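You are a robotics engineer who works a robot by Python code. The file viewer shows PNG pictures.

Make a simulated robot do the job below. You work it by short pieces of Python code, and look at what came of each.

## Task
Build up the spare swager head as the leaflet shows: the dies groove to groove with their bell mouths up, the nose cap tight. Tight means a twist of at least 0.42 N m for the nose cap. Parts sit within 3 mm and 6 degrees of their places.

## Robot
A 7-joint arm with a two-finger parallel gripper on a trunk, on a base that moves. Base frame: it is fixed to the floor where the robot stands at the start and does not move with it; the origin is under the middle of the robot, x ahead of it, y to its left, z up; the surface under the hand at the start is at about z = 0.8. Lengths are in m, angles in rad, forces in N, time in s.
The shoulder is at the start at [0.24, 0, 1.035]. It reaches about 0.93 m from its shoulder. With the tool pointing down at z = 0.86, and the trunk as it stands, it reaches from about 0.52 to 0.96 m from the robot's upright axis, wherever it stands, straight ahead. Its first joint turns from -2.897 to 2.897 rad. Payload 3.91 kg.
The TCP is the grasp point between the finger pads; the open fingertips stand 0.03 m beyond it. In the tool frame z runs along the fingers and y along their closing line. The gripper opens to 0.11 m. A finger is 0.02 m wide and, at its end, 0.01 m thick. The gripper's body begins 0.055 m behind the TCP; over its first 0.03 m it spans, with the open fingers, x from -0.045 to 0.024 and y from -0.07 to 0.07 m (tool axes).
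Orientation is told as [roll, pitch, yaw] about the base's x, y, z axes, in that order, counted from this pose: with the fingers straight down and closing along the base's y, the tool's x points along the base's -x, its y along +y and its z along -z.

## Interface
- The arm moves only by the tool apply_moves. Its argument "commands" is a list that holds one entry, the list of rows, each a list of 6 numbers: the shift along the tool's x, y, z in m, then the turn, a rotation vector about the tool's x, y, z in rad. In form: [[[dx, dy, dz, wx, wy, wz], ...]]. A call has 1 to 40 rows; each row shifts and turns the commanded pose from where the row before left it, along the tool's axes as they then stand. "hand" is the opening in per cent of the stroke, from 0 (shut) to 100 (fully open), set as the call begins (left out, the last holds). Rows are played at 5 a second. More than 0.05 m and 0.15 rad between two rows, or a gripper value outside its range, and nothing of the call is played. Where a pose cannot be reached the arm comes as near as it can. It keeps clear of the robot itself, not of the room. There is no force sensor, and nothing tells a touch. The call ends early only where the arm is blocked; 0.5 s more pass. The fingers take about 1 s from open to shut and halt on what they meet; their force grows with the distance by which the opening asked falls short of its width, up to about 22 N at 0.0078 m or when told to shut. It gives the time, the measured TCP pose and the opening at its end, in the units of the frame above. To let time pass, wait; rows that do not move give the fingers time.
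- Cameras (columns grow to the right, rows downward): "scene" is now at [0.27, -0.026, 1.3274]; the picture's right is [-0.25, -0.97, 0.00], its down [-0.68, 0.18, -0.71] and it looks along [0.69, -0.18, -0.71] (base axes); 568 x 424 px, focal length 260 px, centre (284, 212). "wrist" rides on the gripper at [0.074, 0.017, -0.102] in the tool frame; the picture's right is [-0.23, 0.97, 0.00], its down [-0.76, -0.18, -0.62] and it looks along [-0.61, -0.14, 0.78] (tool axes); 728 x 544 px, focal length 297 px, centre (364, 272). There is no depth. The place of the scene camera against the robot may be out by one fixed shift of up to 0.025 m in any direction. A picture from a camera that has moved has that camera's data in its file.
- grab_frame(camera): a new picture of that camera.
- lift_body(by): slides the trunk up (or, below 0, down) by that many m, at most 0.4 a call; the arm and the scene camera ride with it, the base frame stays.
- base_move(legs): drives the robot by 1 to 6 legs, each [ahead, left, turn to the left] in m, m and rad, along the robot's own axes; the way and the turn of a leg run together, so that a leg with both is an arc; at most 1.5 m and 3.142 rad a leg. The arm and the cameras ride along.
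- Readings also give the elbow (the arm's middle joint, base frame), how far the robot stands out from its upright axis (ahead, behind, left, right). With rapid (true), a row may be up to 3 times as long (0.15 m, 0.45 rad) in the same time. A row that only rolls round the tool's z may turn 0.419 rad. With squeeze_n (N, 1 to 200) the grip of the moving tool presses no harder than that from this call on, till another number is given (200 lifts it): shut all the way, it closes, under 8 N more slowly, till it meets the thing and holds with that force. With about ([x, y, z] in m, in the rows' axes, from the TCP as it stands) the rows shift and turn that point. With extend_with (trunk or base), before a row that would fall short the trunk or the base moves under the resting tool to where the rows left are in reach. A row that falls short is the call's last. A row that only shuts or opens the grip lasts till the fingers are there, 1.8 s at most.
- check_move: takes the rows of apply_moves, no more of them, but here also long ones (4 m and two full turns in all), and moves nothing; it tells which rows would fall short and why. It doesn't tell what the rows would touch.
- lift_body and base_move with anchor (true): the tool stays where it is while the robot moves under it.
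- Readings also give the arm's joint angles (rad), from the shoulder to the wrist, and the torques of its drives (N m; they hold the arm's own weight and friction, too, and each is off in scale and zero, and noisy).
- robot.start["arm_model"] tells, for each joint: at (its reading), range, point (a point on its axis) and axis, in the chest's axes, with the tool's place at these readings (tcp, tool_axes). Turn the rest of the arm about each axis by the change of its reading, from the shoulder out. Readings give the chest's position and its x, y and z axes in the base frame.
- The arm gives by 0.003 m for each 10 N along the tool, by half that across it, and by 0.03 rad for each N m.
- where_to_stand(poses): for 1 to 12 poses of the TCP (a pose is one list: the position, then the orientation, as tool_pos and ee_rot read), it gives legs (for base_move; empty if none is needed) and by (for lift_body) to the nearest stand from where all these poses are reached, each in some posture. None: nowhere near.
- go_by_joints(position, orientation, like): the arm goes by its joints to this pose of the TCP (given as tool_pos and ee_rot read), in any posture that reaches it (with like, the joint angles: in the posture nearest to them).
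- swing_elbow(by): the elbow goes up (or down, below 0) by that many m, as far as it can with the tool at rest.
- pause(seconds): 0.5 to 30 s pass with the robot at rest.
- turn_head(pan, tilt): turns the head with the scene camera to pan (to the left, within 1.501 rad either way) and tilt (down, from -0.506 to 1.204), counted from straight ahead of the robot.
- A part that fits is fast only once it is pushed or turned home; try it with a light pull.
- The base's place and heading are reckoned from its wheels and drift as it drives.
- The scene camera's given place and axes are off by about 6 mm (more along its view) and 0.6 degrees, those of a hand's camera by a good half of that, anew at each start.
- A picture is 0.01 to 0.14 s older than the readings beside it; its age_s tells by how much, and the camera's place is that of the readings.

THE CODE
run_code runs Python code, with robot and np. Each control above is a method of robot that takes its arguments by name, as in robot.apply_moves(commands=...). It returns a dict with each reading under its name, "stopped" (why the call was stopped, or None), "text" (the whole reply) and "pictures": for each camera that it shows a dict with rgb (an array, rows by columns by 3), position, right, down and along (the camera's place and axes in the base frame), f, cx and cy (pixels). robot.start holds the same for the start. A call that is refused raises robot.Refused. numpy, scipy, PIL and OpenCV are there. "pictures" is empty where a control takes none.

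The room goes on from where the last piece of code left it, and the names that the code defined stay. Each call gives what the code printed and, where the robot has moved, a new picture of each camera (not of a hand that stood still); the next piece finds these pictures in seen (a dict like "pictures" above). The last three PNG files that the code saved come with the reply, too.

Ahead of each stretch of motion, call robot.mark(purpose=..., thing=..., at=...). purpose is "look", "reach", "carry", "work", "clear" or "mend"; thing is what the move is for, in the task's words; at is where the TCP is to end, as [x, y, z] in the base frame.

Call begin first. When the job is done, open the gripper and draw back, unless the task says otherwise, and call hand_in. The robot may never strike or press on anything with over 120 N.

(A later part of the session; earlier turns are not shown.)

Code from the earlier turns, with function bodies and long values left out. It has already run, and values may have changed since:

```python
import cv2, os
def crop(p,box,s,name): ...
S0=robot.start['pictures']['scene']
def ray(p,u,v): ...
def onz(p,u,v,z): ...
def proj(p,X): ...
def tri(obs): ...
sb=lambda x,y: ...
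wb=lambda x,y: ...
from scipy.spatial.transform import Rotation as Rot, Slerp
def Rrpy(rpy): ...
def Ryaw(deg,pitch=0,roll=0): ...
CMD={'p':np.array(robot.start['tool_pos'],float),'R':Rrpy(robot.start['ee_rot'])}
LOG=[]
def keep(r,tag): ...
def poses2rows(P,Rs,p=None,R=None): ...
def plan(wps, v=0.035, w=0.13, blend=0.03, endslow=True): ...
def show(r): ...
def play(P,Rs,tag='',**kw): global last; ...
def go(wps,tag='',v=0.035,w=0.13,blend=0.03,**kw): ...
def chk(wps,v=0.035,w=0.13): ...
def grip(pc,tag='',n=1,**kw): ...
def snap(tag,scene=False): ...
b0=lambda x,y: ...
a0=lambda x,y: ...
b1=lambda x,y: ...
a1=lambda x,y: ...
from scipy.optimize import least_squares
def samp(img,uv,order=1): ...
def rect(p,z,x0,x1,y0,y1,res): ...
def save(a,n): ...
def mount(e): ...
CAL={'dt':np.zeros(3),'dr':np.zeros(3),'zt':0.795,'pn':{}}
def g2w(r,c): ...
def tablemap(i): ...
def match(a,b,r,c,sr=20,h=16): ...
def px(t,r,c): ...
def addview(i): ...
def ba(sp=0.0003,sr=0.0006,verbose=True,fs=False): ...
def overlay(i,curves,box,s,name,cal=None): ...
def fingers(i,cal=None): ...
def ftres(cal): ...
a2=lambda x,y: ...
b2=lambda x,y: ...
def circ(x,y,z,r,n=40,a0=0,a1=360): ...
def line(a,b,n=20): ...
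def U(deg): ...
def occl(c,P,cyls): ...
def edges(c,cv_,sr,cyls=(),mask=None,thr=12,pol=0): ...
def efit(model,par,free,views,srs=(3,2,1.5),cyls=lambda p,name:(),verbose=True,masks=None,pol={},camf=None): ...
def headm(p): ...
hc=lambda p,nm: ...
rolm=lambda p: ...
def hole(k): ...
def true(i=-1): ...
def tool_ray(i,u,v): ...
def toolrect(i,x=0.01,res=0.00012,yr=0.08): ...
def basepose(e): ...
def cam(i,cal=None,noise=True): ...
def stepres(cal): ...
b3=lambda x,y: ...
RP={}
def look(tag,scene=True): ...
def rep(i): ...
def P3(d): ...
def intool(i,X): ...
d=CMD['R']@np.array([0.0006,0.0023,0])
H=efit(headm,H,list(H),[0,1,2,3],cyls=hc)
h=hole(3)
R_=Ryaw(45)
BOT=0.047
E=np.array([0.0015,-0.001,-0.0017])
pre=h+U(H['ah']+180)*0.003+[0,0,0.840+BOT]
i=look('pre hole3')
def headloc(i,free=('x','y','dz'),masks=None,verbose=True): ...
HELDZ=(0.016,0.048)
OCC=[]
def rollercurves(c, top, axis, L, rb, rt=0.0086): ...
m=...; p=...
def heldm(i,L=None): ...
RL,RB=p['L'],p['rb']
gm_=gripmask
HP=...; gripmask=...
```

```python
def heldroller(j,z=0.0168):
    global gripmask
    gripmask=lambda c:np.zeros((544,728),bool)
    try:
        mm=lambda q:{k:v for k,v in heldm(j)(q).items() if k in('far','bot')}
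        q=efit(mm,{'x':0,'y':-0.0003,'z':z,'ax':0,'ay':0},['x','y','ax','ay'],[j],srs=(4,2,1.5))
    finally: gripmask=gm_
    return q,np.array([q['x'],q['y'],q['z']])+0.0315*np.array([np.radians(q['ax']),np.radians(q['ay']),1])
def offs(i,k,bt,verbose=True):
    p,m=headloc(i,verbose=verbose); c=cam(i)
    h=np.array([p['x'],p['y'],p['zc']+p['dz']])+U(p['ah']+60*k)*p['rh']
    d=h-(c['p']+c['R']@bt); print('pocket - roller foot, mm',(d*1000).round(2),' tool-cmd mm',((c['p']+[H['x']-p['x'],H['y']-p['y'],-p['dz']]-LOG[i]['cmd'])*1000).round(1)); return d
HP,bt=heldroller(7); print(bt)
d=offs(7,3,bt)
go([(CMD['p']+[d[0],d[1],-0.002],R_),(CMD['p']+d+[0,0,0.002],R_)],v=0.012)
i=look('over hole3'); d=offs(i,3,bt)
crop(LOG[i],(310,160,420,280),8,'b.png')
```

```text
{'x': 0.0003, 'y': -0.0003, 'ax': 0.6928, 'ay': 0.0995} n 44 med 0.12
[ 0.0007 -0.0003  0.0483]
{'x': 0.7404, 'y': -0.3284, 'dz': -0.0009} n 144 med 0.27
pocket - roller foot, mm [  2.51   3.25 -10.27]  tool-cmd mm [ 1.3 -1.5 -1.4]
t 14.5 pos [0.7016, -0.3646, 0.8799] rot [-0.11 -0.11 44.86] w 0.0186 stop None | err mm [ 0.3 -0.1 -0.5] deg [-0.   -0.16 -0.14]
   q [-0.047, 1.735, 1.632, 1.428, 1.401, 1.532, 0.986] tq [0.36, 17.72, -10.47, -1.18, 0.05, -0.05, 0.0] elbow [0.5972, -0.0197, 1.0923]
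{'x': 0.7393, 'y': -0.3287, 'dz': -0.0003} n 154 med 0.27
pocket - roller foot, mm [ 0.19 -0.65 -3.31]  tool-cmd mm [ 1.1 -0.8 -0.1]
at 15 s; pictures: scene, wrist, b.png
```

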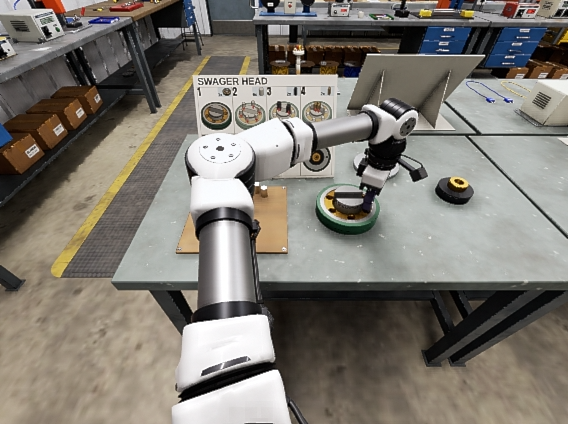

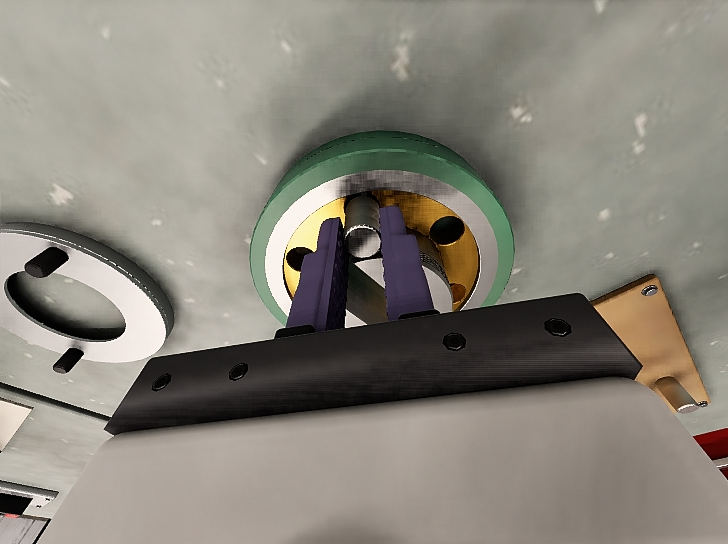

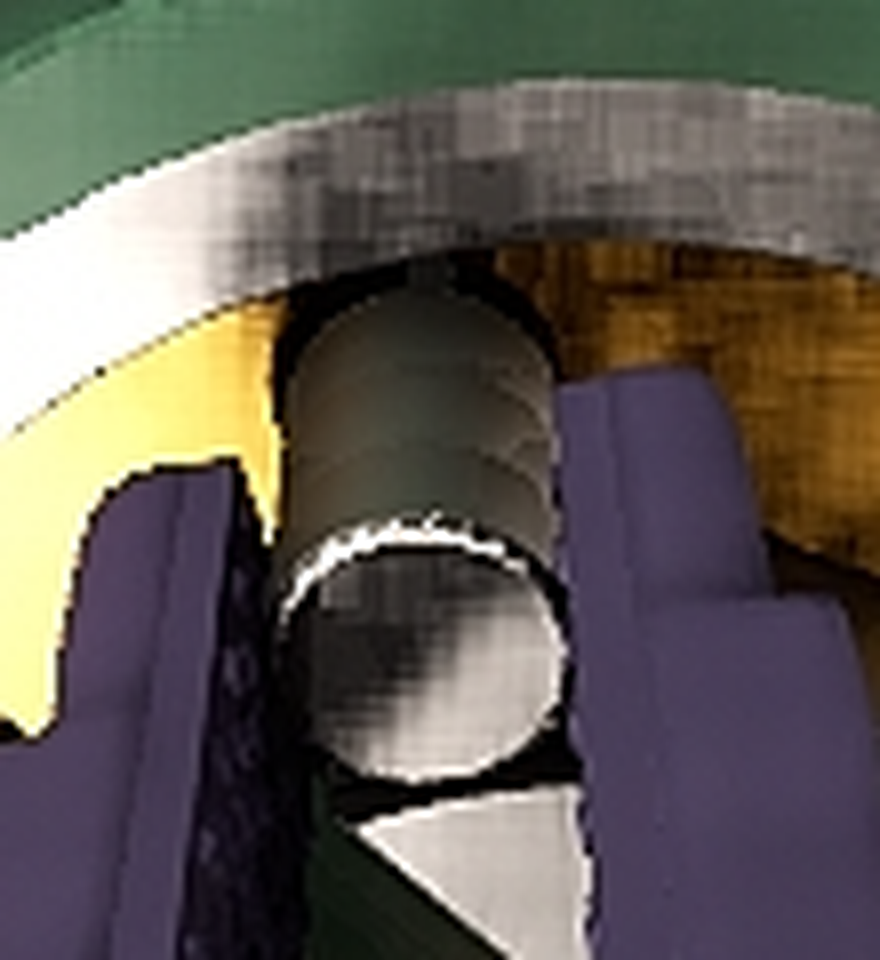

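```python
go([(CMD['p']+[d[0],d[1],-0.002],R_),(CMD['p']+[d[0],d[1],-0.0155],R_)],v=0.008)
i=look('in hole3'); d=offs(i,3,bt); heldroller(i)
crop(LOG[i],(310,160,420,280),8,'b.png')
```

```text
t 15.7 pos [0.7035, -0.3634, 0.865] rot [-0.06 -0.06 44.75] w 0.0186 stop None | err mm [2.  1.8 0.1] deg [-0.   -0.08 -0.25]
   q [-0.047, 1.714, 1.651, 1.433, 1.419, 1.511, 0.984] tq [0.06, 17.64, -10.94, -1.03, -0.09, 0.06, 0.09] elbow [0.5973, -0.0181, 1.0861]
{'x': 0.7402, 'y': -0.3275, 'dz': 0.0002} n 119 med 0.12
pocket - roller foot, mm [ 0.29 -0.62 12.86]  tool-cmd mm [ 0.8 -0.2 -0.7]
{'x': 0.0004, 'y': -0.001, 'ax': -1.4878, 'ay': 0.5175} n 35 med 0.28
at 16 s; pictures: scene, wrist, b.png
```

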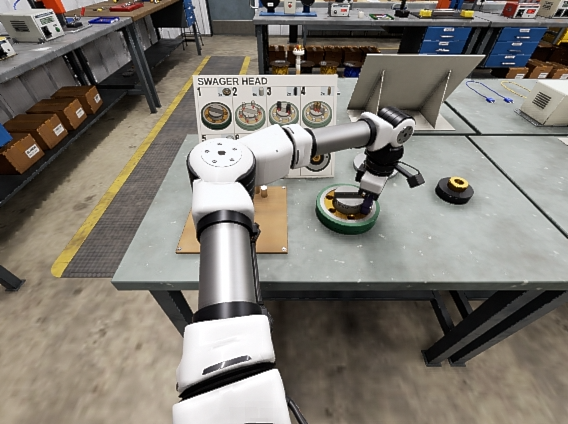

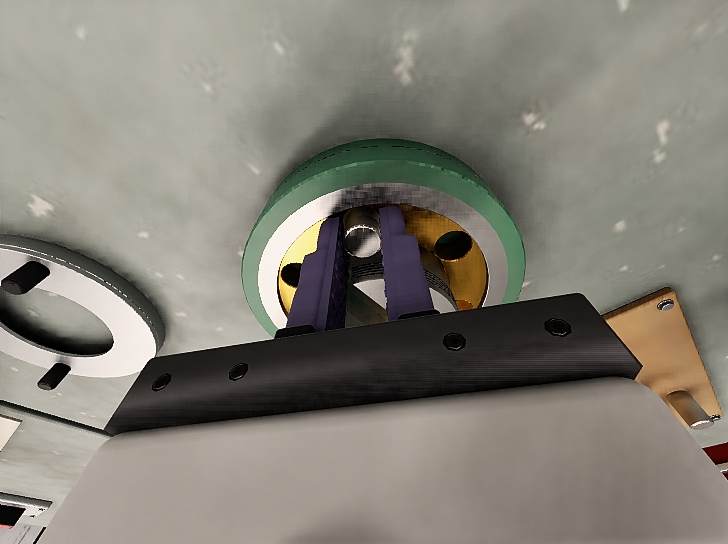

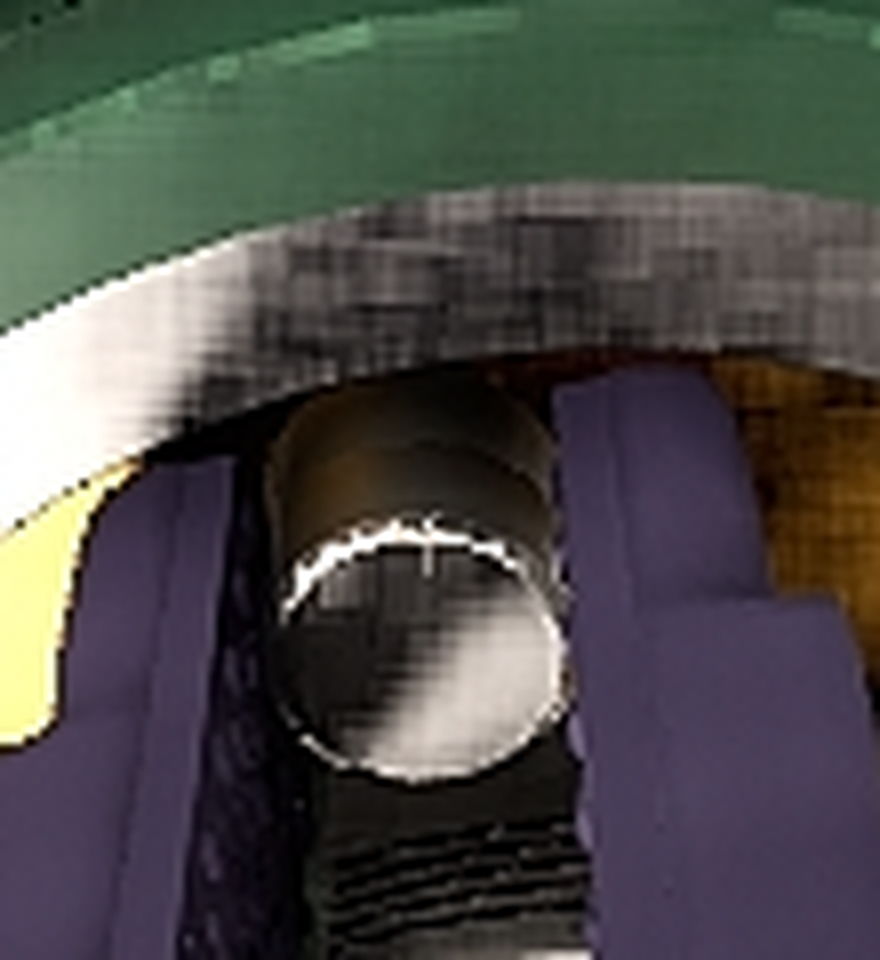

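```python
robot.mark(purpose='clear',thing='roller',at=list(CMD['p']))
grip(30)
i=look('released 3')
h=hole(3); p,m=headloc(i)
q=efit(rolm,{'x':h[0]+p['x']-H['x'],'y':h[1]+p['y']-H['y'],'z':0.841,'r':0.0087},['z'],[i],srs=(5,2,1.5)); print('top above cage',q['z']-p['dz']-H['zc'])
crop(LOG[i],(300,160,430,280),8,'b.png')
uu=lambda X:X[0]*np.cos(np.radians(14.6))-X[1]*np.sin(np.radians(14.6))
for nm,obs in {'centre':[(cam(0),290,305.3),(cam(4),25.5,411)],'scene':[(cam(0),290,305.3),(S0,316,157.2)]}.items():
    X,e=tri(obs); print(nm,X,e,uu(X))
print('base',uu(onz(cam(0),300,273,0.797)),uu(onz(cam(0),450,272,0.797)))
```

```text
t 16.2 pos [0.7026, -0.3647, 0.8641] rot [ 0.06  0.   44.98] w 0.0331 stop None | err mm [ 1.1  0.5 -0.8] deg [ 0.04  0.04 -0.02]
   q [-0.049, 1.714, 1.651, 1.433, 1.419, 1.511, 0.984] tq [0.78, 18.12, -10.88, -1.81, 0.05, -0.4, 0.09] elbow [0.5973, -0.0181, 1.0861]
{'x': 0.7398, 'y': -0.3285, 'dz': -0.0002} n 108 med 0.12
{'z': 0.8425} n 37 med 0.3
top above cage 0.013968370821012654
centre [ 0.8528 -0.2148  0.9395] [0.040040123005606776, 0.040040123005606734] 0.8794068717295233
scene [ 0.9202 -0.298   0.8742] [0.0008479590646394258, 0.0008479590646393059] 0.9655678945074122
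base 0.953979099697196 0.9431635141377878
at 16 s; pictures: scene, wrist, b.png
```

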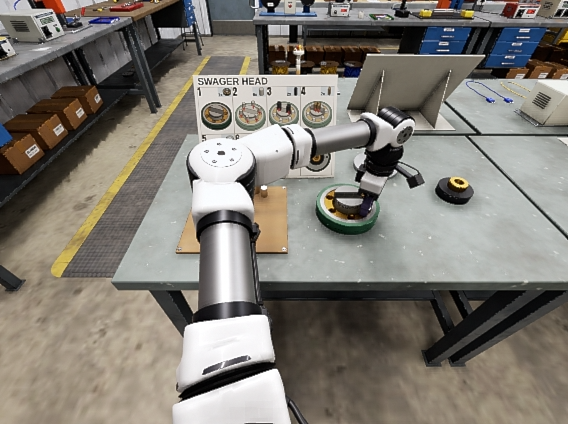

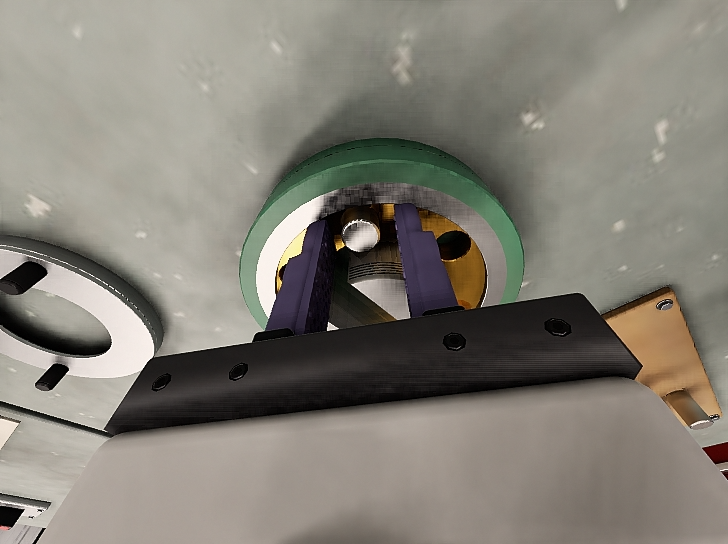

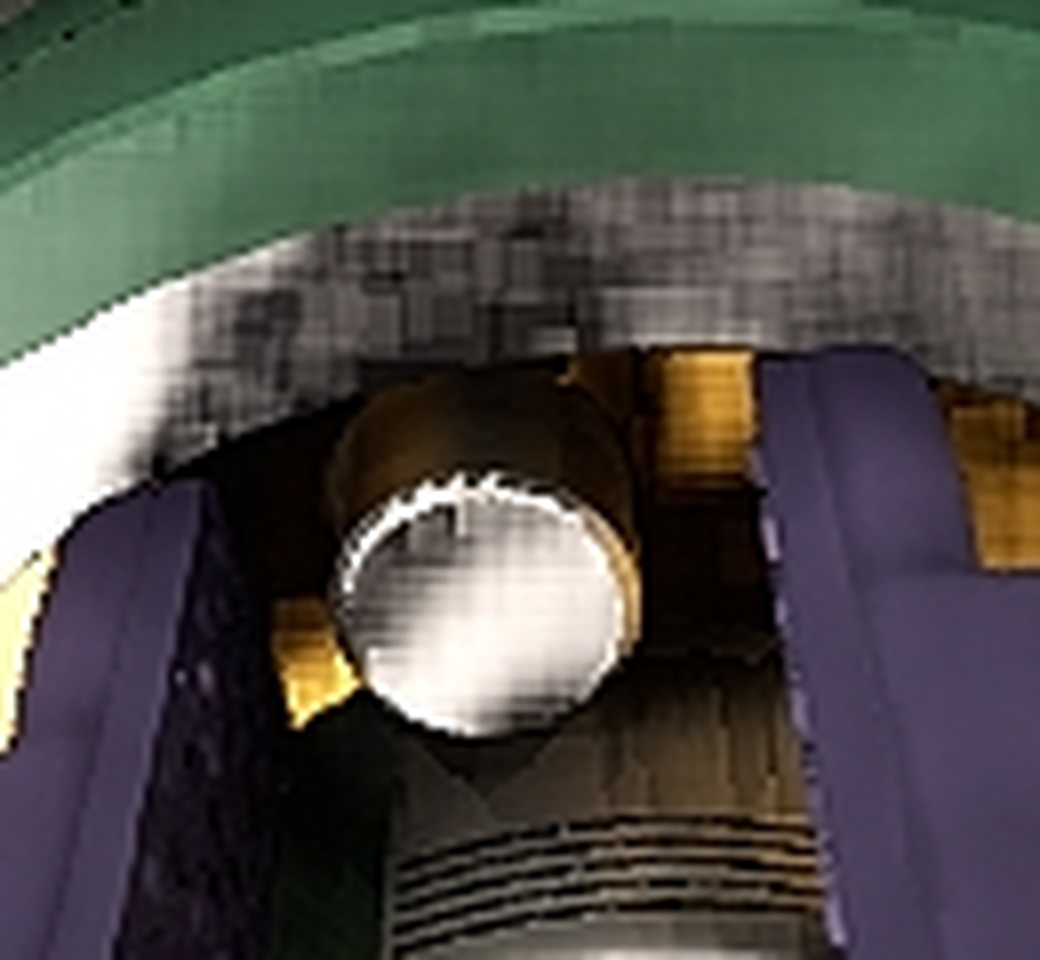

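```python
X,e=tri([(cam(0),344.5,323.3),(cam(4),25.5,411)]); print(X,e,uu(X))
for j,uv in((0,(300,273)),(0,(450,272)),(4,(30,254)),(4,(170,322)),(1,(400,273)),(1,(580,239))):
    Y=onz(cam(j),*uv,0.797); print(j,Y,uu(Y))
for uv in((193,75),(337,74),(203,180),(334,177)):
    print([ (round(u,3),*(lambda o,d:(o+d*(u-uu(o))/uu(d)).round(3))(*ray(S0,*uv))) for u in(0.95,1.0,1.05)])
print(chk([(CMD['p']+[0,0,0.06],R_),((0.8551,-0.1202,0.93),R_),((0.8551,-0.1202,0.855),R_)]))
```

```text
[ 0.9747 -0.2125  0.8857] [0.0008732483149949705, 0.000873248314995067] 0.9968124862139345
0 [ 0.9107 -0.2885  0.797 ] 0.953979099697196
0 [ 0.9737 -0.0035  0.797 ] 0.9431635141377878
4 [ 0.9119 -0.2707  0.797 ] 0.9507130247403494
4 [ 0.939  -0.1584  0.797 ] 0.9485911396648357
1 [ 0.9345 -0.1704  0.797 ] 0.9473110080651387
1 [0.9858 0.0499 0.797 ] 0.9414060324002783
[(0.95, np.float64(0.986), np.float64(0.016), np.float64(1.118)), (1.0, np.float64(1.038), np.float64(0.019), np.float64(1.102)), (1.05, np.float64(1.091), np.float64(0.022), np.float64(1.087))]
[(0.95, np.float64(0.898), np.float64(-0.322), np.float64(1.12)), (1.0, np.float64(0.944), np.float64(-0.344), np.float64(1.105)), (1.05, np.float64(0.99), np.float64(-0.366), np.float64(1.089))]
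[(0.95, np.float64(0.998), np.float64(0.061), np.float64(0.797)), (1.0, np.float64(1.051), np.float64(0.067), np.float64(0.758)), (1.05, np.float64(1.104), np.float64(0.074), np.float64(0.719))]
[(0.95, np.float64(0.889), np.float64(-0.356), np.float64(0.809)), (1.0, np.float64(0.934), np.float64(-0.38), np.float64(0.771)), (1.05, np.float64(0.98), np.float64(-0.404), np.float64(0.733))]
every row is in reach
at 16 s; pictures: scene, wrist
```

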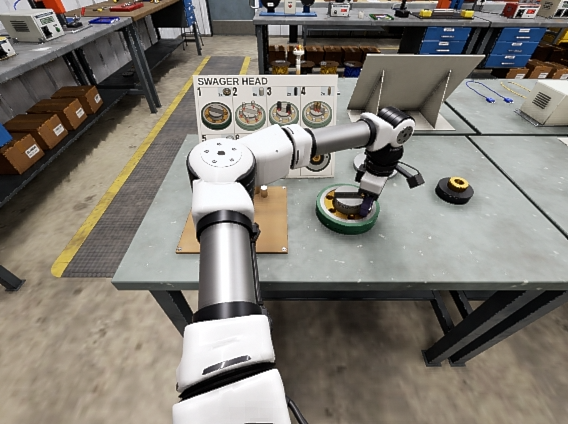

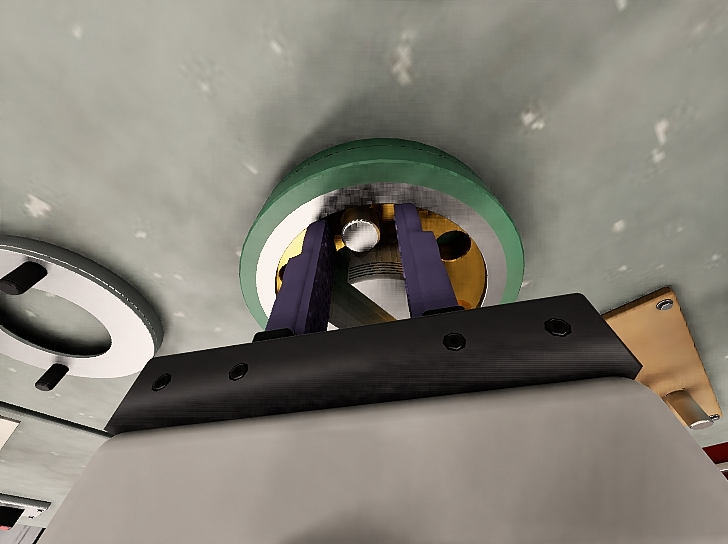

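```python
ZR=0.8363
def hop(tgt,R,zt=0.937,**kw):
    a=CMD['p']; tgt=np.array(tgt)
    Ra=CMD['R']
    return go([((a[0],a[1],max(zt,a[2]+1e-4)),Ra),((tgt[0],tgt[1],zt),R),(tgt,R)],blend=0.035,**kw)
def standing(i,xy,verbose=True):
    m=lambda p:rollercurves(cam(i),np.array([p['x'],p['y'],ZR]),np.array([0,0,-1.]),RL,RB)
    best=None
    p=efit(m,{'x':xy[0],'y':xy[1]},['x','y'],[i],srs=(7,4,2,1.5),verbose=verbose)
    return np.array([p['x'],p['y'],ZR]),m(p)
def reach_roller(nm,yaw,E=(0.0012,0,-0.0015)):
    X=np.array([RP[nm]['x'],RP[nm]['y'],ZR]); tgt=X+[0,0,0.017]
    robot.mark(purpose='reach',thing='roller',at=list(tgt))
    hop(tgt-np.array(E),Ryaw(yaw),hand=30)
    i=look('at '+nm); X,cv=standing(i,X[:2]); t=intool(i,X); print('roller in tool',t)
    overlay(i,list(cv.values())+fingers(i),(280,170,460,310),5,'a.png'); return t
RP['r4'].update(x=0.8775,y=-0.102)
t=reach_roller('r2',45)
```

```text
t 19.7 pos [0.8546, -0.1213, 0.8531] rot [-0.06 -0.06 44.81] w 0.0335 stop None | err mm [ 0.7 -1.1 -1.7] deg [-0.   -0.08 -0.19]
   q [-0.428, 1.669, 1.644, 1.244, 1.456, 1.531, 1.548] tq [-0.29, 18.58, -9.77, -1.16, 0.1, -0.1, 0.09] elbow [0.5827, 0.1154, 1.0695]
{'x': 0.8549, 'y': -0.1182} n 60 med 0.11
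roller in tool [-0.0016  0.001   0.017 ]
at 20 s; pictures: scene, wrist, a.png
```

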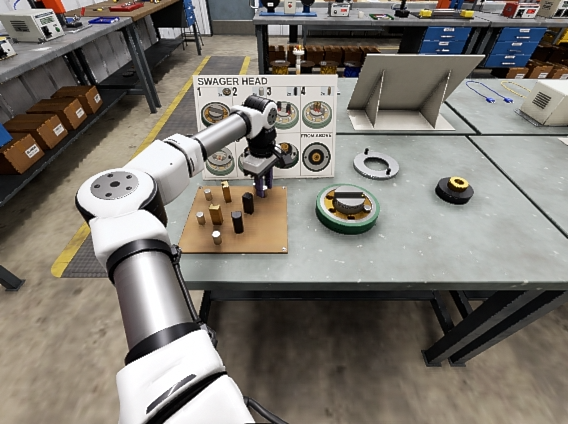

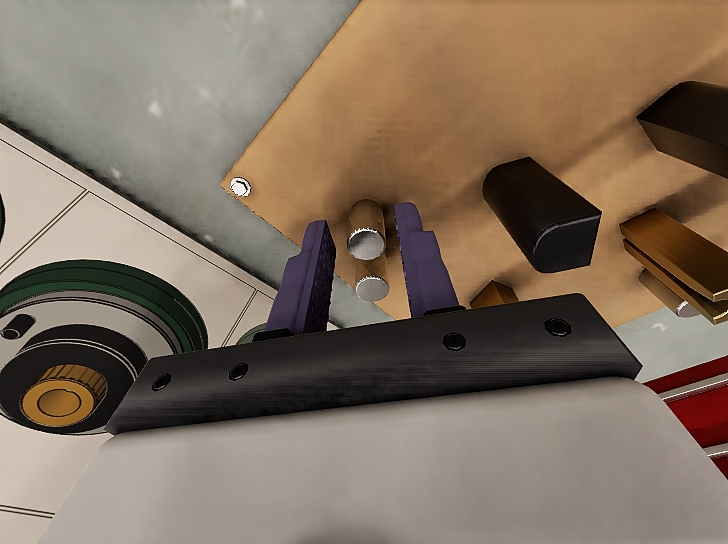

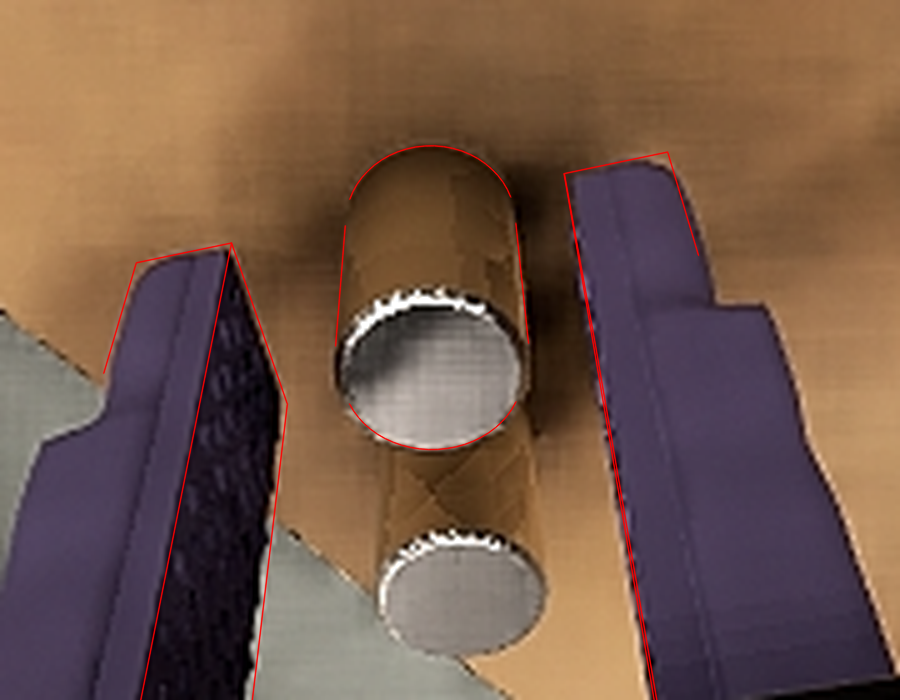

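```python
def take_roller(t):
    d=CMD['R']@np.array([t[0],t[1]+0.0004,0])
    r=play([CMD['p']+d]*4,[CMD['R']]*4,hand=13,squeeze_n=7)
    i=look('held'); q,bt=heldroller(i,t[2])
    ok=0.017<r['grip_width']<0.0205 and abs(q['x'])<0.002 and abs(q['ax'])<3
    if not ok: print('CHECK GRASP'); crop(LOG[i],(310,160,420,280),8,'b.png')
    return ok
def carry_roller(k,yaw,zt,E=(0.001,-0.001,-0.001)):
    h=hole(k); pre=h+U(H['ah']+60*k)*0.0025+[0,0,0.839+0.0483]
    robot.mark(purpose='carry',thing='roller',at=[h[0],h[1],0.865])
    hop(pre-np.array(E),Ryaw(yaw),zt=0.95)
    i=look('pre hole%d'%k); q,bt=heldroller(i,zt); d=offs(i,k,bt)
    p,m=headloc(i,verbose=False); overlay(i,list(m(p).values())+list(heldm(i)(q).values()),(190,30,560,350),3,'a.png')
    return bt,d
OCC=[(*hole(3)[:2],0.011,0.829,0.843)]
if take_roller(t): bt,d=carry_roller(0,45,t[2])
```

```text
t 20.9 pos [0.8536, -0.1187, 0.8529] rot [-0.06 -0.06 44.81] w 0.0188 stop None | err mm [-0.5 -0.7 -1.9] deg [-0.   -0.08 -0.19]
   q [-0.431, 1.669, 1.644, 1.244, 1.456, 1.529, 1.552] tq [0.21, 18.86, -9.79, -0.9, 0.03, 0.06, 0.03] elbow [0.5832, 0.1174, 1.0668]
{'x': 0.0, 'y': -0.001, 'ax': 0.7722, 'ay': 1.3717} n 44 med 0.14
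t 23.7 pos [0.7778, -0.2869, 0.8877] rot [-0.06 -0.17 44.81] w 0.0182 stop None | err mm [ 0.3  1.7 -0.6] deg [ 0.08 -0.16 -0.19]
   q [-0.171, 1.73, 1.623, 1.316, 1.405, 1.559, 1.218] tq [-0.01, 18.16, -10.4, -0.94, 0.03, -0.13, -0.03] elbow [0.5958, 0.0246, 1.0914]
{'x': 0.0, 'y': -0.0008, 'ax': 1.383, 'ay': 0.8249} n 29 med 0.18
{'x': 0.7392, 'y': -0.3278, 'dz': -0.0004} n 256 med 0.3
pocket - roller foot, mm [ -1.58  -2.03 -10.66]  tool-cmd mm [ 1.   0.  -0.4]
at 24 s; pictures: scene, wrist, a.png
```

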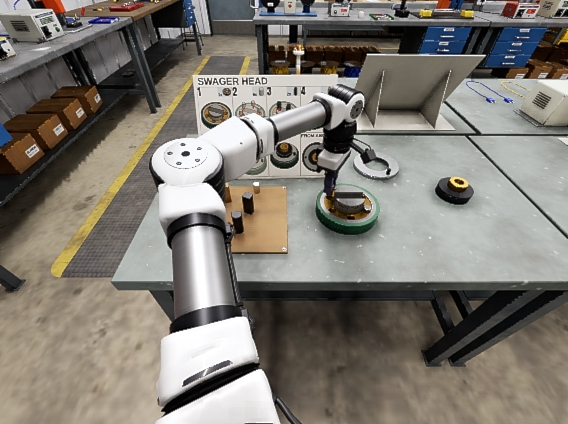

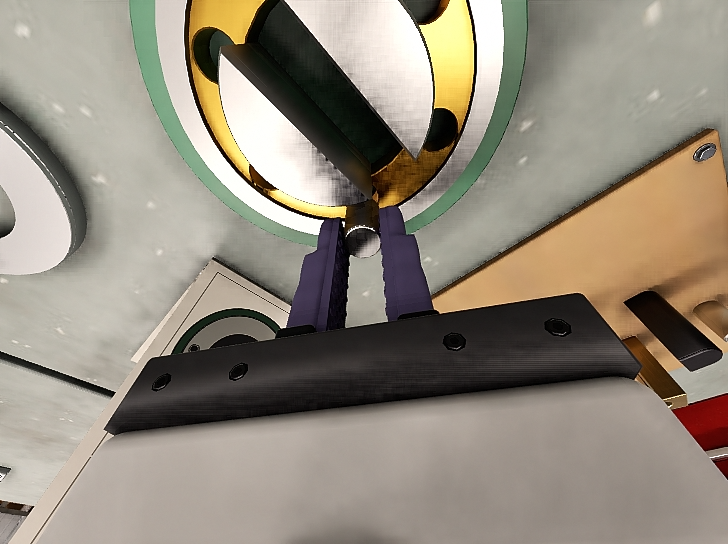

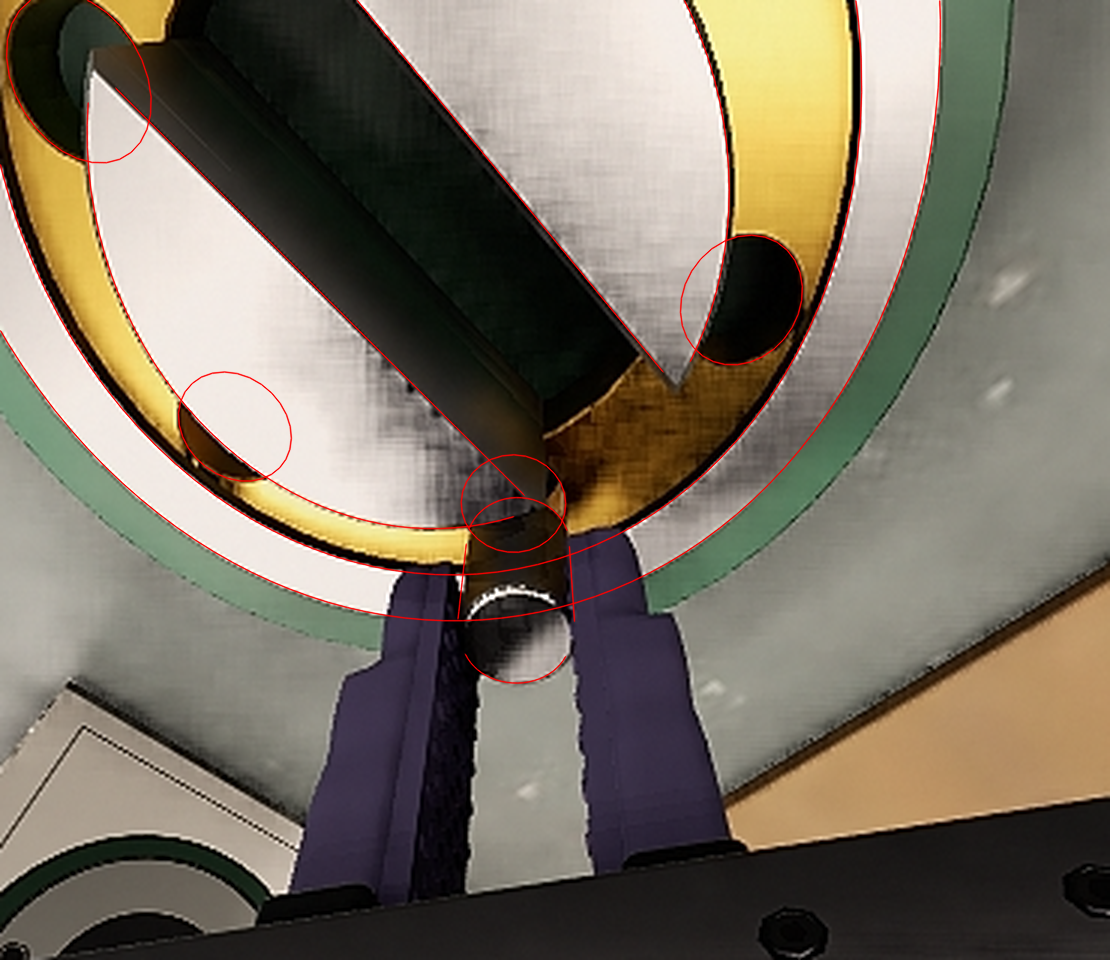

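```python
def efit(model,par,free,views,srs=(3,2,1.5),cyls=lambda p,name:(),verbose=True,masks=None,pol={},camf=None,prior=None,nogrip=False):
    par=dict(par); par0=dict(par); cs={i:(camf or cam)(i) for i in views}; ms={i:(np.zeros((544,728),bool) if nogrip else gripmask(cs[i]))|(masks[i] if masks and i in masks else False) for i in views}
    for sr in srs:
        cur=model(par); ob=[]
        for i in views:
            for nm,cv_ in cur.items():
                if '@' in nm and int(nm.split('@')[1])!=i: continue
                ok,q,n=edges(cs[i],cv_,sr,cyls(par,nm),ms[i],pol=pol.get(nm,0))
                if ok.any(): ob.append((i,nm,ok,q[ok],n[ok]))
        def res(x):
            pp={**par,**dict(zip(free,x))}; cur=model(pp)
            o=np.concatenate([((proj(cs[i],cur[nm][ok])-q)*n).sum(1) for i,nm,ok,q,n in ob])
            o=np.sign(o)*0.4*np.sqrt(np.log1p((o/0.4)**2))
            return np.concatenate([o,[0.5*(pp[k]-par0[k])/s for k,s in (prior or {}).items()]])
        s=least_squares(res,[par[k] for k in free],x_scale=[1 if k.startswith('a') else 0.001 for k in free],max_nfev=40)
        par.update(zip(free,map(float,s.x)))
    if verbose: print({k:round(par[k],4) for k in free},'n',len(s.fun),'med',np.median(abs(s.fun)).round(2))
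    efit.ob=ob
    return par
def occmask(i,occ=None,held=None):
    c=cam(i); mk=np.zeros((544,728),np.uint8)
    if c['w']<0.03:
        P=np.vstack([circ(0,0,z,HELDR) for z in HELDZ])@c['R'].T+c['p']; cv2.fillConvexPoly(mk,cv2.convexHull(proj(c,P).astype(np.int32)),1)
    for cy in (OCC if occ is None else occ):
        P=np.vstack([circ(cy[0],cy[1],z,cy[2]) for z in cy[3:]]); cv2.fillConvexPoly(mk,cv2.convexHull(proj(c,P).astype(np.int32)),1)
    return mk>0
HELDR=0.012
def xf(p,sfx=''):
    Q=Rot.from_rotvec(np.radians([p['ax'+sfx],p['ay'+sfx],p['az'+sfx]])).as_matrix(); C=np.array([H['x'],H['y'],0.835]); t=np.array([p['dx'+sfx],p['dy'+sfx],p['dz'+sfx]])
    return lambda X:(X-C)@Q.T+C+t
K6=['dx','dy','dz','ax','ay','az']
print([(i,e['tag']) for i,e in enumerate(LOG)])
vs=[1,2,3,7,8,9,13]
def jm(p):
    b=headm(p); o={}
    for i in vs:
        f=xf(p,str(i)); o.update({k+'@%d'%i:f(v) for k,v in b.items()})
    return o
P0={**H,**{k+str(i):0. for i in vs for k in K6}}
for i in vs:
    p,_=headloc(i,verbose=False) if i>3 else ({**H,'dz':0},0); P0.update({'dx%d'%i:p['x']-H['x'],'dy%d'%i:p['y']-H['y'],'dz%d'%i:p['dz']})
fr=[k for k in P0 if k not in('x','y','zc')]
pj=efit(jm,P0,fr,vs,srs=(2,1.5),cyls=hc,masks={i:occmask(i,None if i>9 else []) for i in vs},prior={k+str(i):(0.001 if k[0]=='d' else 0.12) for i in vs for k in K6},verbose=False)
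print({k:round(pj[k],4) for k in H})
for i in vs: print(i,np.array([pj[k+str(i)]*(1000 if k[0]=='d' else 1) for k in K6]).round(2))
```

```text
[(0, 'start'), (1, 'in1'), (2, 'pre1'), (3, 'g1c'), (4, 'pre r1'), (5, 'at r1'), (6, 'held r1'), (7, 'pre hole3'), (8, 'over hole3'), (9, 'in hole3'), (10, 'released 3'), (11, 'at r2'), (12, 'held'), (13, 'pre hole0')]
{'x': 0.7396, 'y': -0.329, 'zr': 0.8328, 'rg': 0.075, 'rw': 0.0642, 'zc': 0.8288, 'rh': 0.053, 'rp': 0.0102, 'ah': 45.3769, 'zh': 0.8608, 'rs': 0.0402, 'sw': 0.0135, 'as': 75.3708}
1 [-0.05 -0.04  0.1  -0.06  0.02 -0.01]
2 [ 0.03 -0.14 -0.01 -0.02  0.07 -0.04]
3 [ 0.26 -0.39 -0.06 -0.03  0.03 -0.02]
7 [ 0.82  0.64 -0.77 -0.06  0.08  0.05]
8 [-0.25  0.32 -0.07 -0.04  0.06  0.05]
9 [ 0.65  1.44  0.43 -0.03  0.01 -0.02]
13 [-0.34  1.18 -0.18 -0.01  0.07 -0.01]
at 24 s; pictures: none, as the robot has not moved
```

```python
H={k:pj[k] for k in H}
HEADM=headm; HC=hc
def anchor(i,verbose=True):
    # correct the pose of view i so that the head lies where H says
    CAL['pn'].pop(i,None); b=HEADM(H)
    m=lambda p:{k:xf(p)(v) for k,v in b.items()}
    p=efit(m,{**H,**{k:0. for k in K6}},K6,[i],srs=(6,3,2,1.5),cyls=HC,masks={i:occmask(i)},prior={k:(0.0015 if k[0]=='d' else 0.08) for k in K6},verbose=False)
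    c=cam(i); Q=Rot.from_rotvec(np.radians([p['ax'],p['ay'],p['az']])); C=np.array([H['x'],H['y'],0.835]); t=np.array([p['dx'],p['dy'],p['dz']])
    pn=Q.inv().apply(c['p']-t-C)+C
    CAL['pn'][i]=np.concatenate([pn-c['p'],Q.inv().as_rotvec()])
    c=cam(i)
    if verbose: print('anchor n',sum(len(o[3]) for o in efit.ob),'corr',(CAL['pn'][i]*1000).round(1),'tool',c['p'],'tool-cmd',((c['p']-LOG[i]['cmd'])*1000).round(1))
    return c
def offs(i,k,bt):
    c=anchor(i); d=hole(k)+[0,0,H['zc']]-(c['p']+c['R']@bt); print('pocket - roller foot, mm',(d*1000).round(2)); return d
def lineup(k,bt,d):
    go([(CMD['p']+[d[0],d[1],-0.002],CMD['R']),(CMD['p']+d+[0,0,0.0018],CMD['R'])],v=0.012)
    i=look('over hole%d'%k); return offs(i,k,bt)
def insert(k,bt,d):
    go([(CMD['p']+[d[0],d[1],-0.0005],CMD['R']),(CMD['p']+[d[0],d[1],d[2]-(bt[2]-0.0357)],CMD['R'])],v=0.008)
    i=look('in hole%d'%k); d=offs(i,k,bt); crop(LOG[i],(310,160,420,280),6,'b.png'); return d
bt=np.array([0.0005,-0.0003,0.0485])
d=offs(13,0,bt); d=lineup(0,bt,d)
if np.hypot(*d[:2])<0.0012: d=insert(0,bt,d)
```

```text
anchor n 256 corr [ 0.3 -1.2  0.2  0.1 -1.   0.2] tool [ 0.7784 -0.2885  0.8877] tool-cmd [ 0.9  0.  -0.6]
pocket - roller foot, mm [ -1.63  -2.19 -10.46]
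t 24.8 pos [0.7764, -0.2894, 0.8798] rot [-0.06 -0.06 44.81] w 0.0182 stop None | err mm [0.6 1.3 0.2] deg [-0.   -0.08 -0.19]
   q [-0.168, 1.719, 1.632, 1.323, 1.414, 1.546, 1.211] tq [-0.14, 18.33, -10.16, -1.13, 0.06, -0.11, 0.0] elbow [0.5946, 0.0249, 1.0886]
anchor n 244 corr [-0.1 -1.3 -0.4  0.1 -1.3 -1.1] tool [ 0.7769 -0.2906  0.879 ] tool-cmd [ 1.1  0.1 -0.6]
pocket - roller foot, mm [-0.11 -0.03 -1.76]
t 26.1 pos [0.777, -0.2907, 0.8657] rot [-0.06 -0.17 44.81] w 0.0182 stop None | err mm [1.3 0.1 0.6] deg [ 0.08 -0.16 -0.19]
   q [-0.168, 1.702, 1.646, 1.328, 1.428, 1.529, 1.206] tq [0.24, 17.99, -10.19, -1.29, -0.02, -0.15, 0.08] elbow [0.5982, 0.0238, 1.0786]
anchor n 225 corr [-0.7 -0.8  0.  -0.4 -1.4 -0.6] tool [ 0.7762 -0.2909  0.8657] tool-cmd [ 0.5 -0.1  0.6]
pocket - roller foot, mm [ 0.5   0.21 11.59]
at 26 s; pictures: scene, wrist, b.png
```

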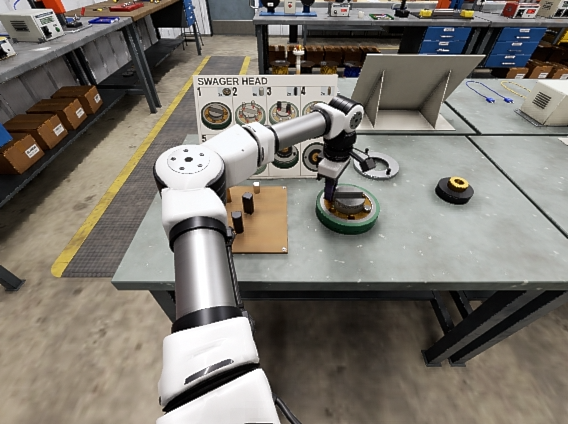

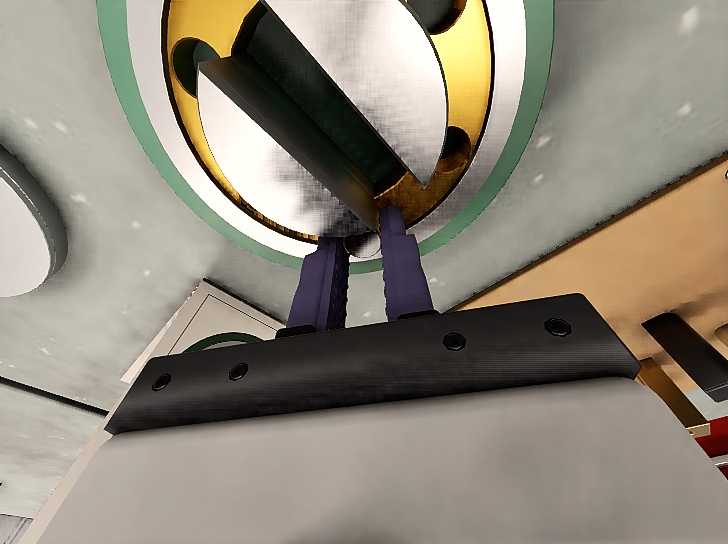

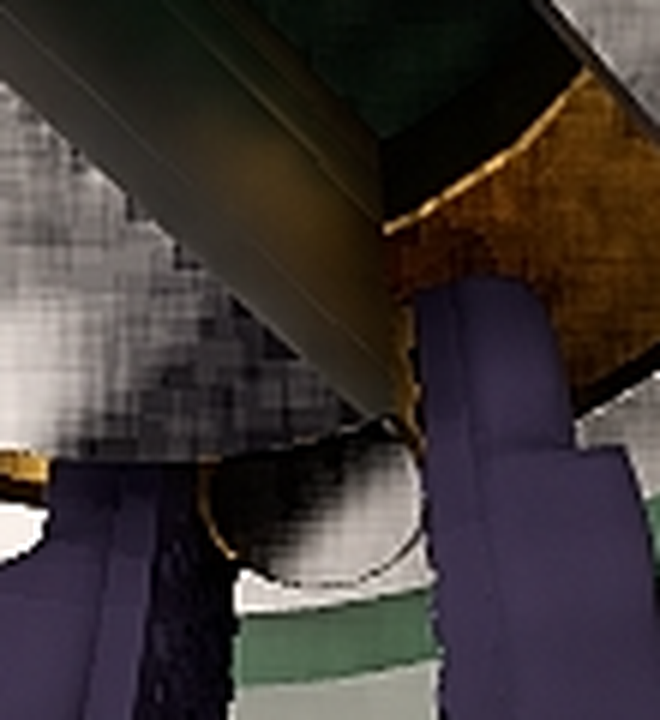

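```python
def release_roller(k):
    robot.mark(purpose='clear',thing='roller',at=list(CMD['p']))
    grip(30); i=look('released %d'%k); OCC.append((*hole(k)[:2],0.011,0.829,0.843)); crop(LOG[i],(310,160,420,280),6,'c.png')
release_roller(0)
t=reach_roller('r4',-15,E=(0.0005,-0.0005,-0.0015))
```

```text
t 26.8 pos [0.777, -0.2908, 0.8657] rot [-0.06 -0.17 44.81] w 0.0327 stop None | err mm [ 1.3 -0.   0.6] deg [ 0.08 -0.16 -0.19]
   q [-0.168, 1.702, 1.646, 1.33, 1.428, 1.529, 1.206] tq [-0.13, 18.18, -10.01, -1.12, 0.03, -0.05, 0.05] elbow [0.5967, 0.0252, 1.0813]
t 30.3 pos [0.876, -0.1015, 0.8544] rot [ -0.06  -0.17 -15.01] w 0.0327 stop None | err mm [-1.  -0.  -0.4] deg [-0.1  -0.15 -0.01]
   q [-0.412, 1.635, 1.606, 1.14, 1.497, 1.562, 2.676] tq [0.14, 19.18, -9.08, -1.0, 0.11, -0.04, 0.08] elbow [0.5851, 0.1115, 1.0573]
{'x': 0.8776, 'y': -0.1021} n 64 med 0.14
roller in tool [-0.0011  0.      0.0176]
at 30 s; pictures: scene, wrist, c.png, a.png
```

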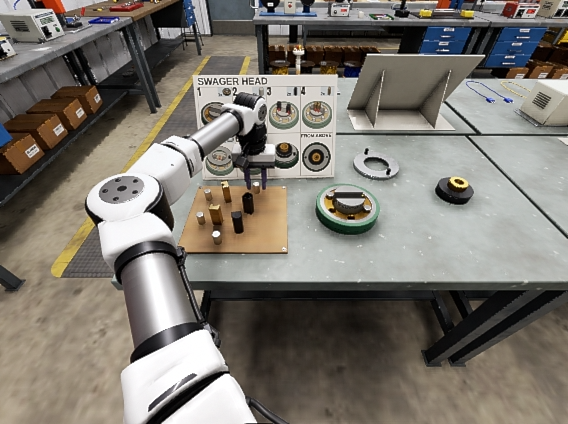

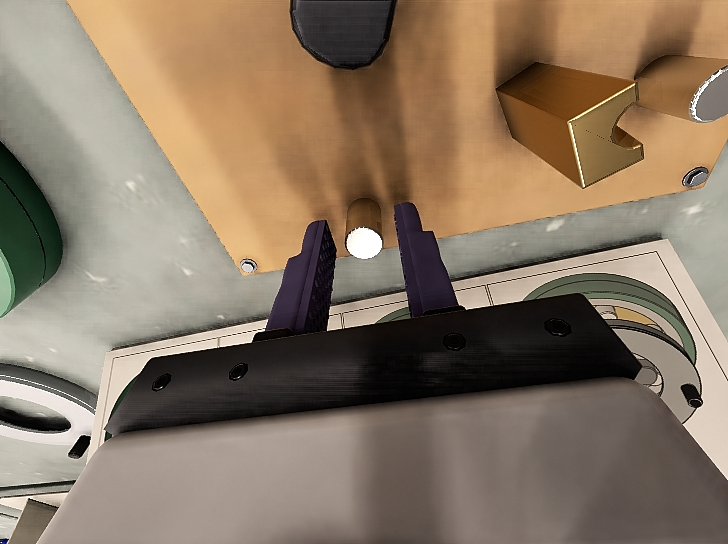

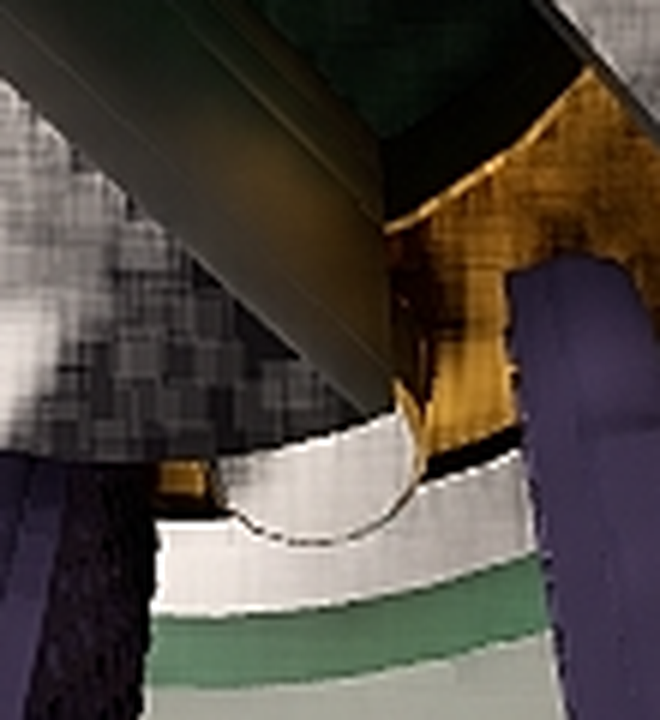

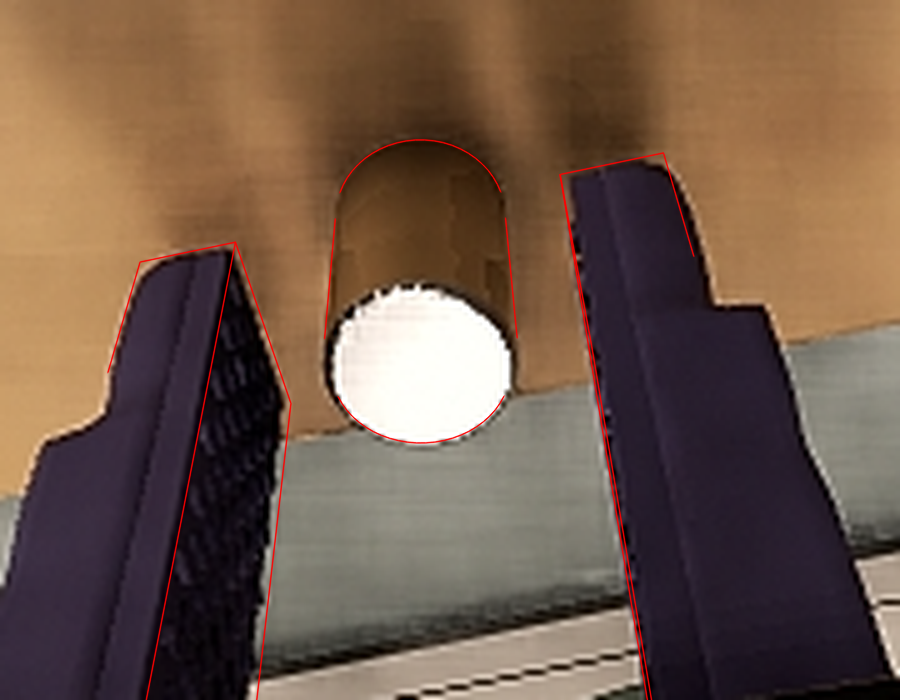

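```python
def take_roller(t):
    d=CMD['R']@np.array([t[0],t[1]+0.0004,0])
    r=play([CMD['p']+d]*4,[CMD['R']]*4,hand=13,squeeze_n=7)
    i=look('held'); q,bt=heldroller(i,t[2])
    ok=0.017<r['grip_width']<0.0205 and abs(q['x'])<0.002 and abs(q['ax'])<3
    if not ok: print('CHECK GRASP'); crop(LOG[i],(310,160,420,280),8,'b.png')
    bt[1]=-0.0003
    return ok,q,bt
def topshift(i,q):
    p=efit(lambda q:{'far':heldm(i)(q)['far']},q,['x'],[i],srs=(3,1.5),nogrip=True,verbose=False); print('top shift in hand mm',round((p['x']-q['x'])*1000,2)); return abs(p['x']-q['x'])
def place_roller(k,yaw,q,bt,E=(0.001,-0.0003,-0.0007)):
    h=hole(k); pre=h+U(H['ah']+60*k)*0.0025+[0,0,0.839+0.0483]
    robot.mark(purpose='carry',thing='roller',at=[h[0],h[1],0.865])
    hop(pre-np.array(E),Ryaw(yaw),zt=0.95)
    i=look('pre hole%d'%k); s=topshift(i,q); d=offs(i,k,bt)
    overlay(i,list(headm(H).values())+list(heldm(i)(q).values()),(190,30,560,350),2.5,'a.png')
    if s>0.0008 or np.hypot(*d[:2])>0.006: print('CHECK'); return False,d
    d=lineup(k,bt,d)
    if np.hypot(*d[:2])>0.0012: print('CHECK'); return False,d
    d=insert(k,bt,d); s=topshift(len(LOG)-1,q)
    return s<0.0008 and d[2]>0.009,d
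ok,q,bt=take_roller(t)
if ok: ok,d=place_roller(5,-15,q,bt)
print(ok)
```

```text
t 31.6 pos [0.8788, -0.1036, 0.8536] rot [ -0.06  -0.17 -15.01] w 0.0185 stop None | err mm [ 0.7 -2.2 -1.2] deg [-0.1  -0.15 -0.01]
   q [-0.405, 1.635, 1.606, 1.127, 1.499, 1.562, 2.681] tq [0.03, 19.65, -9.17, -0.14, 0.02, -0.06, 0.0] elbow [0.5821, 0.1097, 1.0585]
{'x': 0.0002, 'y': -0.0006, 'ax': 0.9081, 'ay': 0.802} n 44 med 0.12
t 34.9 pos [0.7937, -0.3414, 0.886] rot [ -0.06  -0.17 -15.01] w 0.0181 stop None | err mm [ 1.4  1.3 -2. ] deg [-0.1  -0.15 -0.01]
   q [0.002, 1.689, 1.599, 1.096, 1.454, 1.597, 2.306] tq [-0.35, 19.77, -9.34, -0.89, 0.06, -0.06, 0.09] elbow [0.5976, -0.0358, 1.0771]
top shift in hand mm 0.1
anchor n 203 corr [-0.9  0.9  0.  -0.3 -0.6 -0.1] tool [ 0.7931 -0.3404  0.887 ] tool-cmd [ 0.8  2.3 -1. ]
pocket - roller foot, mm [-1.63 -1.81 -9.1 ]
t 35.6 pos [0.7916, -0.3434, 0.8799] rot [ -0.06  -0.17 -15.01] w 0.0181 stop None | err mm [ 0.9  1.1 -0.8] deg [-0.1  -0.15 -0.01]
   q [0.007, 1.679, 1.606, 1.094, 1.461, 1.588, 2.302] tq [-0.1, 20.18, -9.47, -1.15, 0.07, -0.09, 0.08] elbow [0.5987, -0.0383, 1.0746]
anchor n 194 corr [-0.5  0.6  1.2 -0.4 -0.8 -0. ] tool [ 0.7923 -0.3428  0.8803] tool-cmd [ 1.6  1.8 -0.4]
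pocket - roller foot, mm [-0.79  0.59 -2.35]
t 36.6 pos [0.7906, -0.3437, 0.8662] rot [  0.    -0.23 -14.9 ] w 0.0181 stop None | err mm [0.7 0.2 1.3] deg [-0.06 -0.22  0.1 ]
   q [0.005, 1.662, 1.618, 1.105, 1.471, 1.569, 2.295] tq [1.23, 17.46, -8.71, -0.01, -0.2, -0.72, -0.02] elbow [0.5979, -0.0367, 1.0667]
anchor n 179 corr [ 0.2  0.6  0.   0.3 -0.  -0.1] tool [ 0.7913 -0.3427  0.866 ] tool-cmd [1.4 1.2 1.1]
pocket - roller foot, mm [ 0.21  0.51 11.93]
top shift in hand mm -0.24
True
at 37 s; pictures: scene, wrist, a.png, b.png
```

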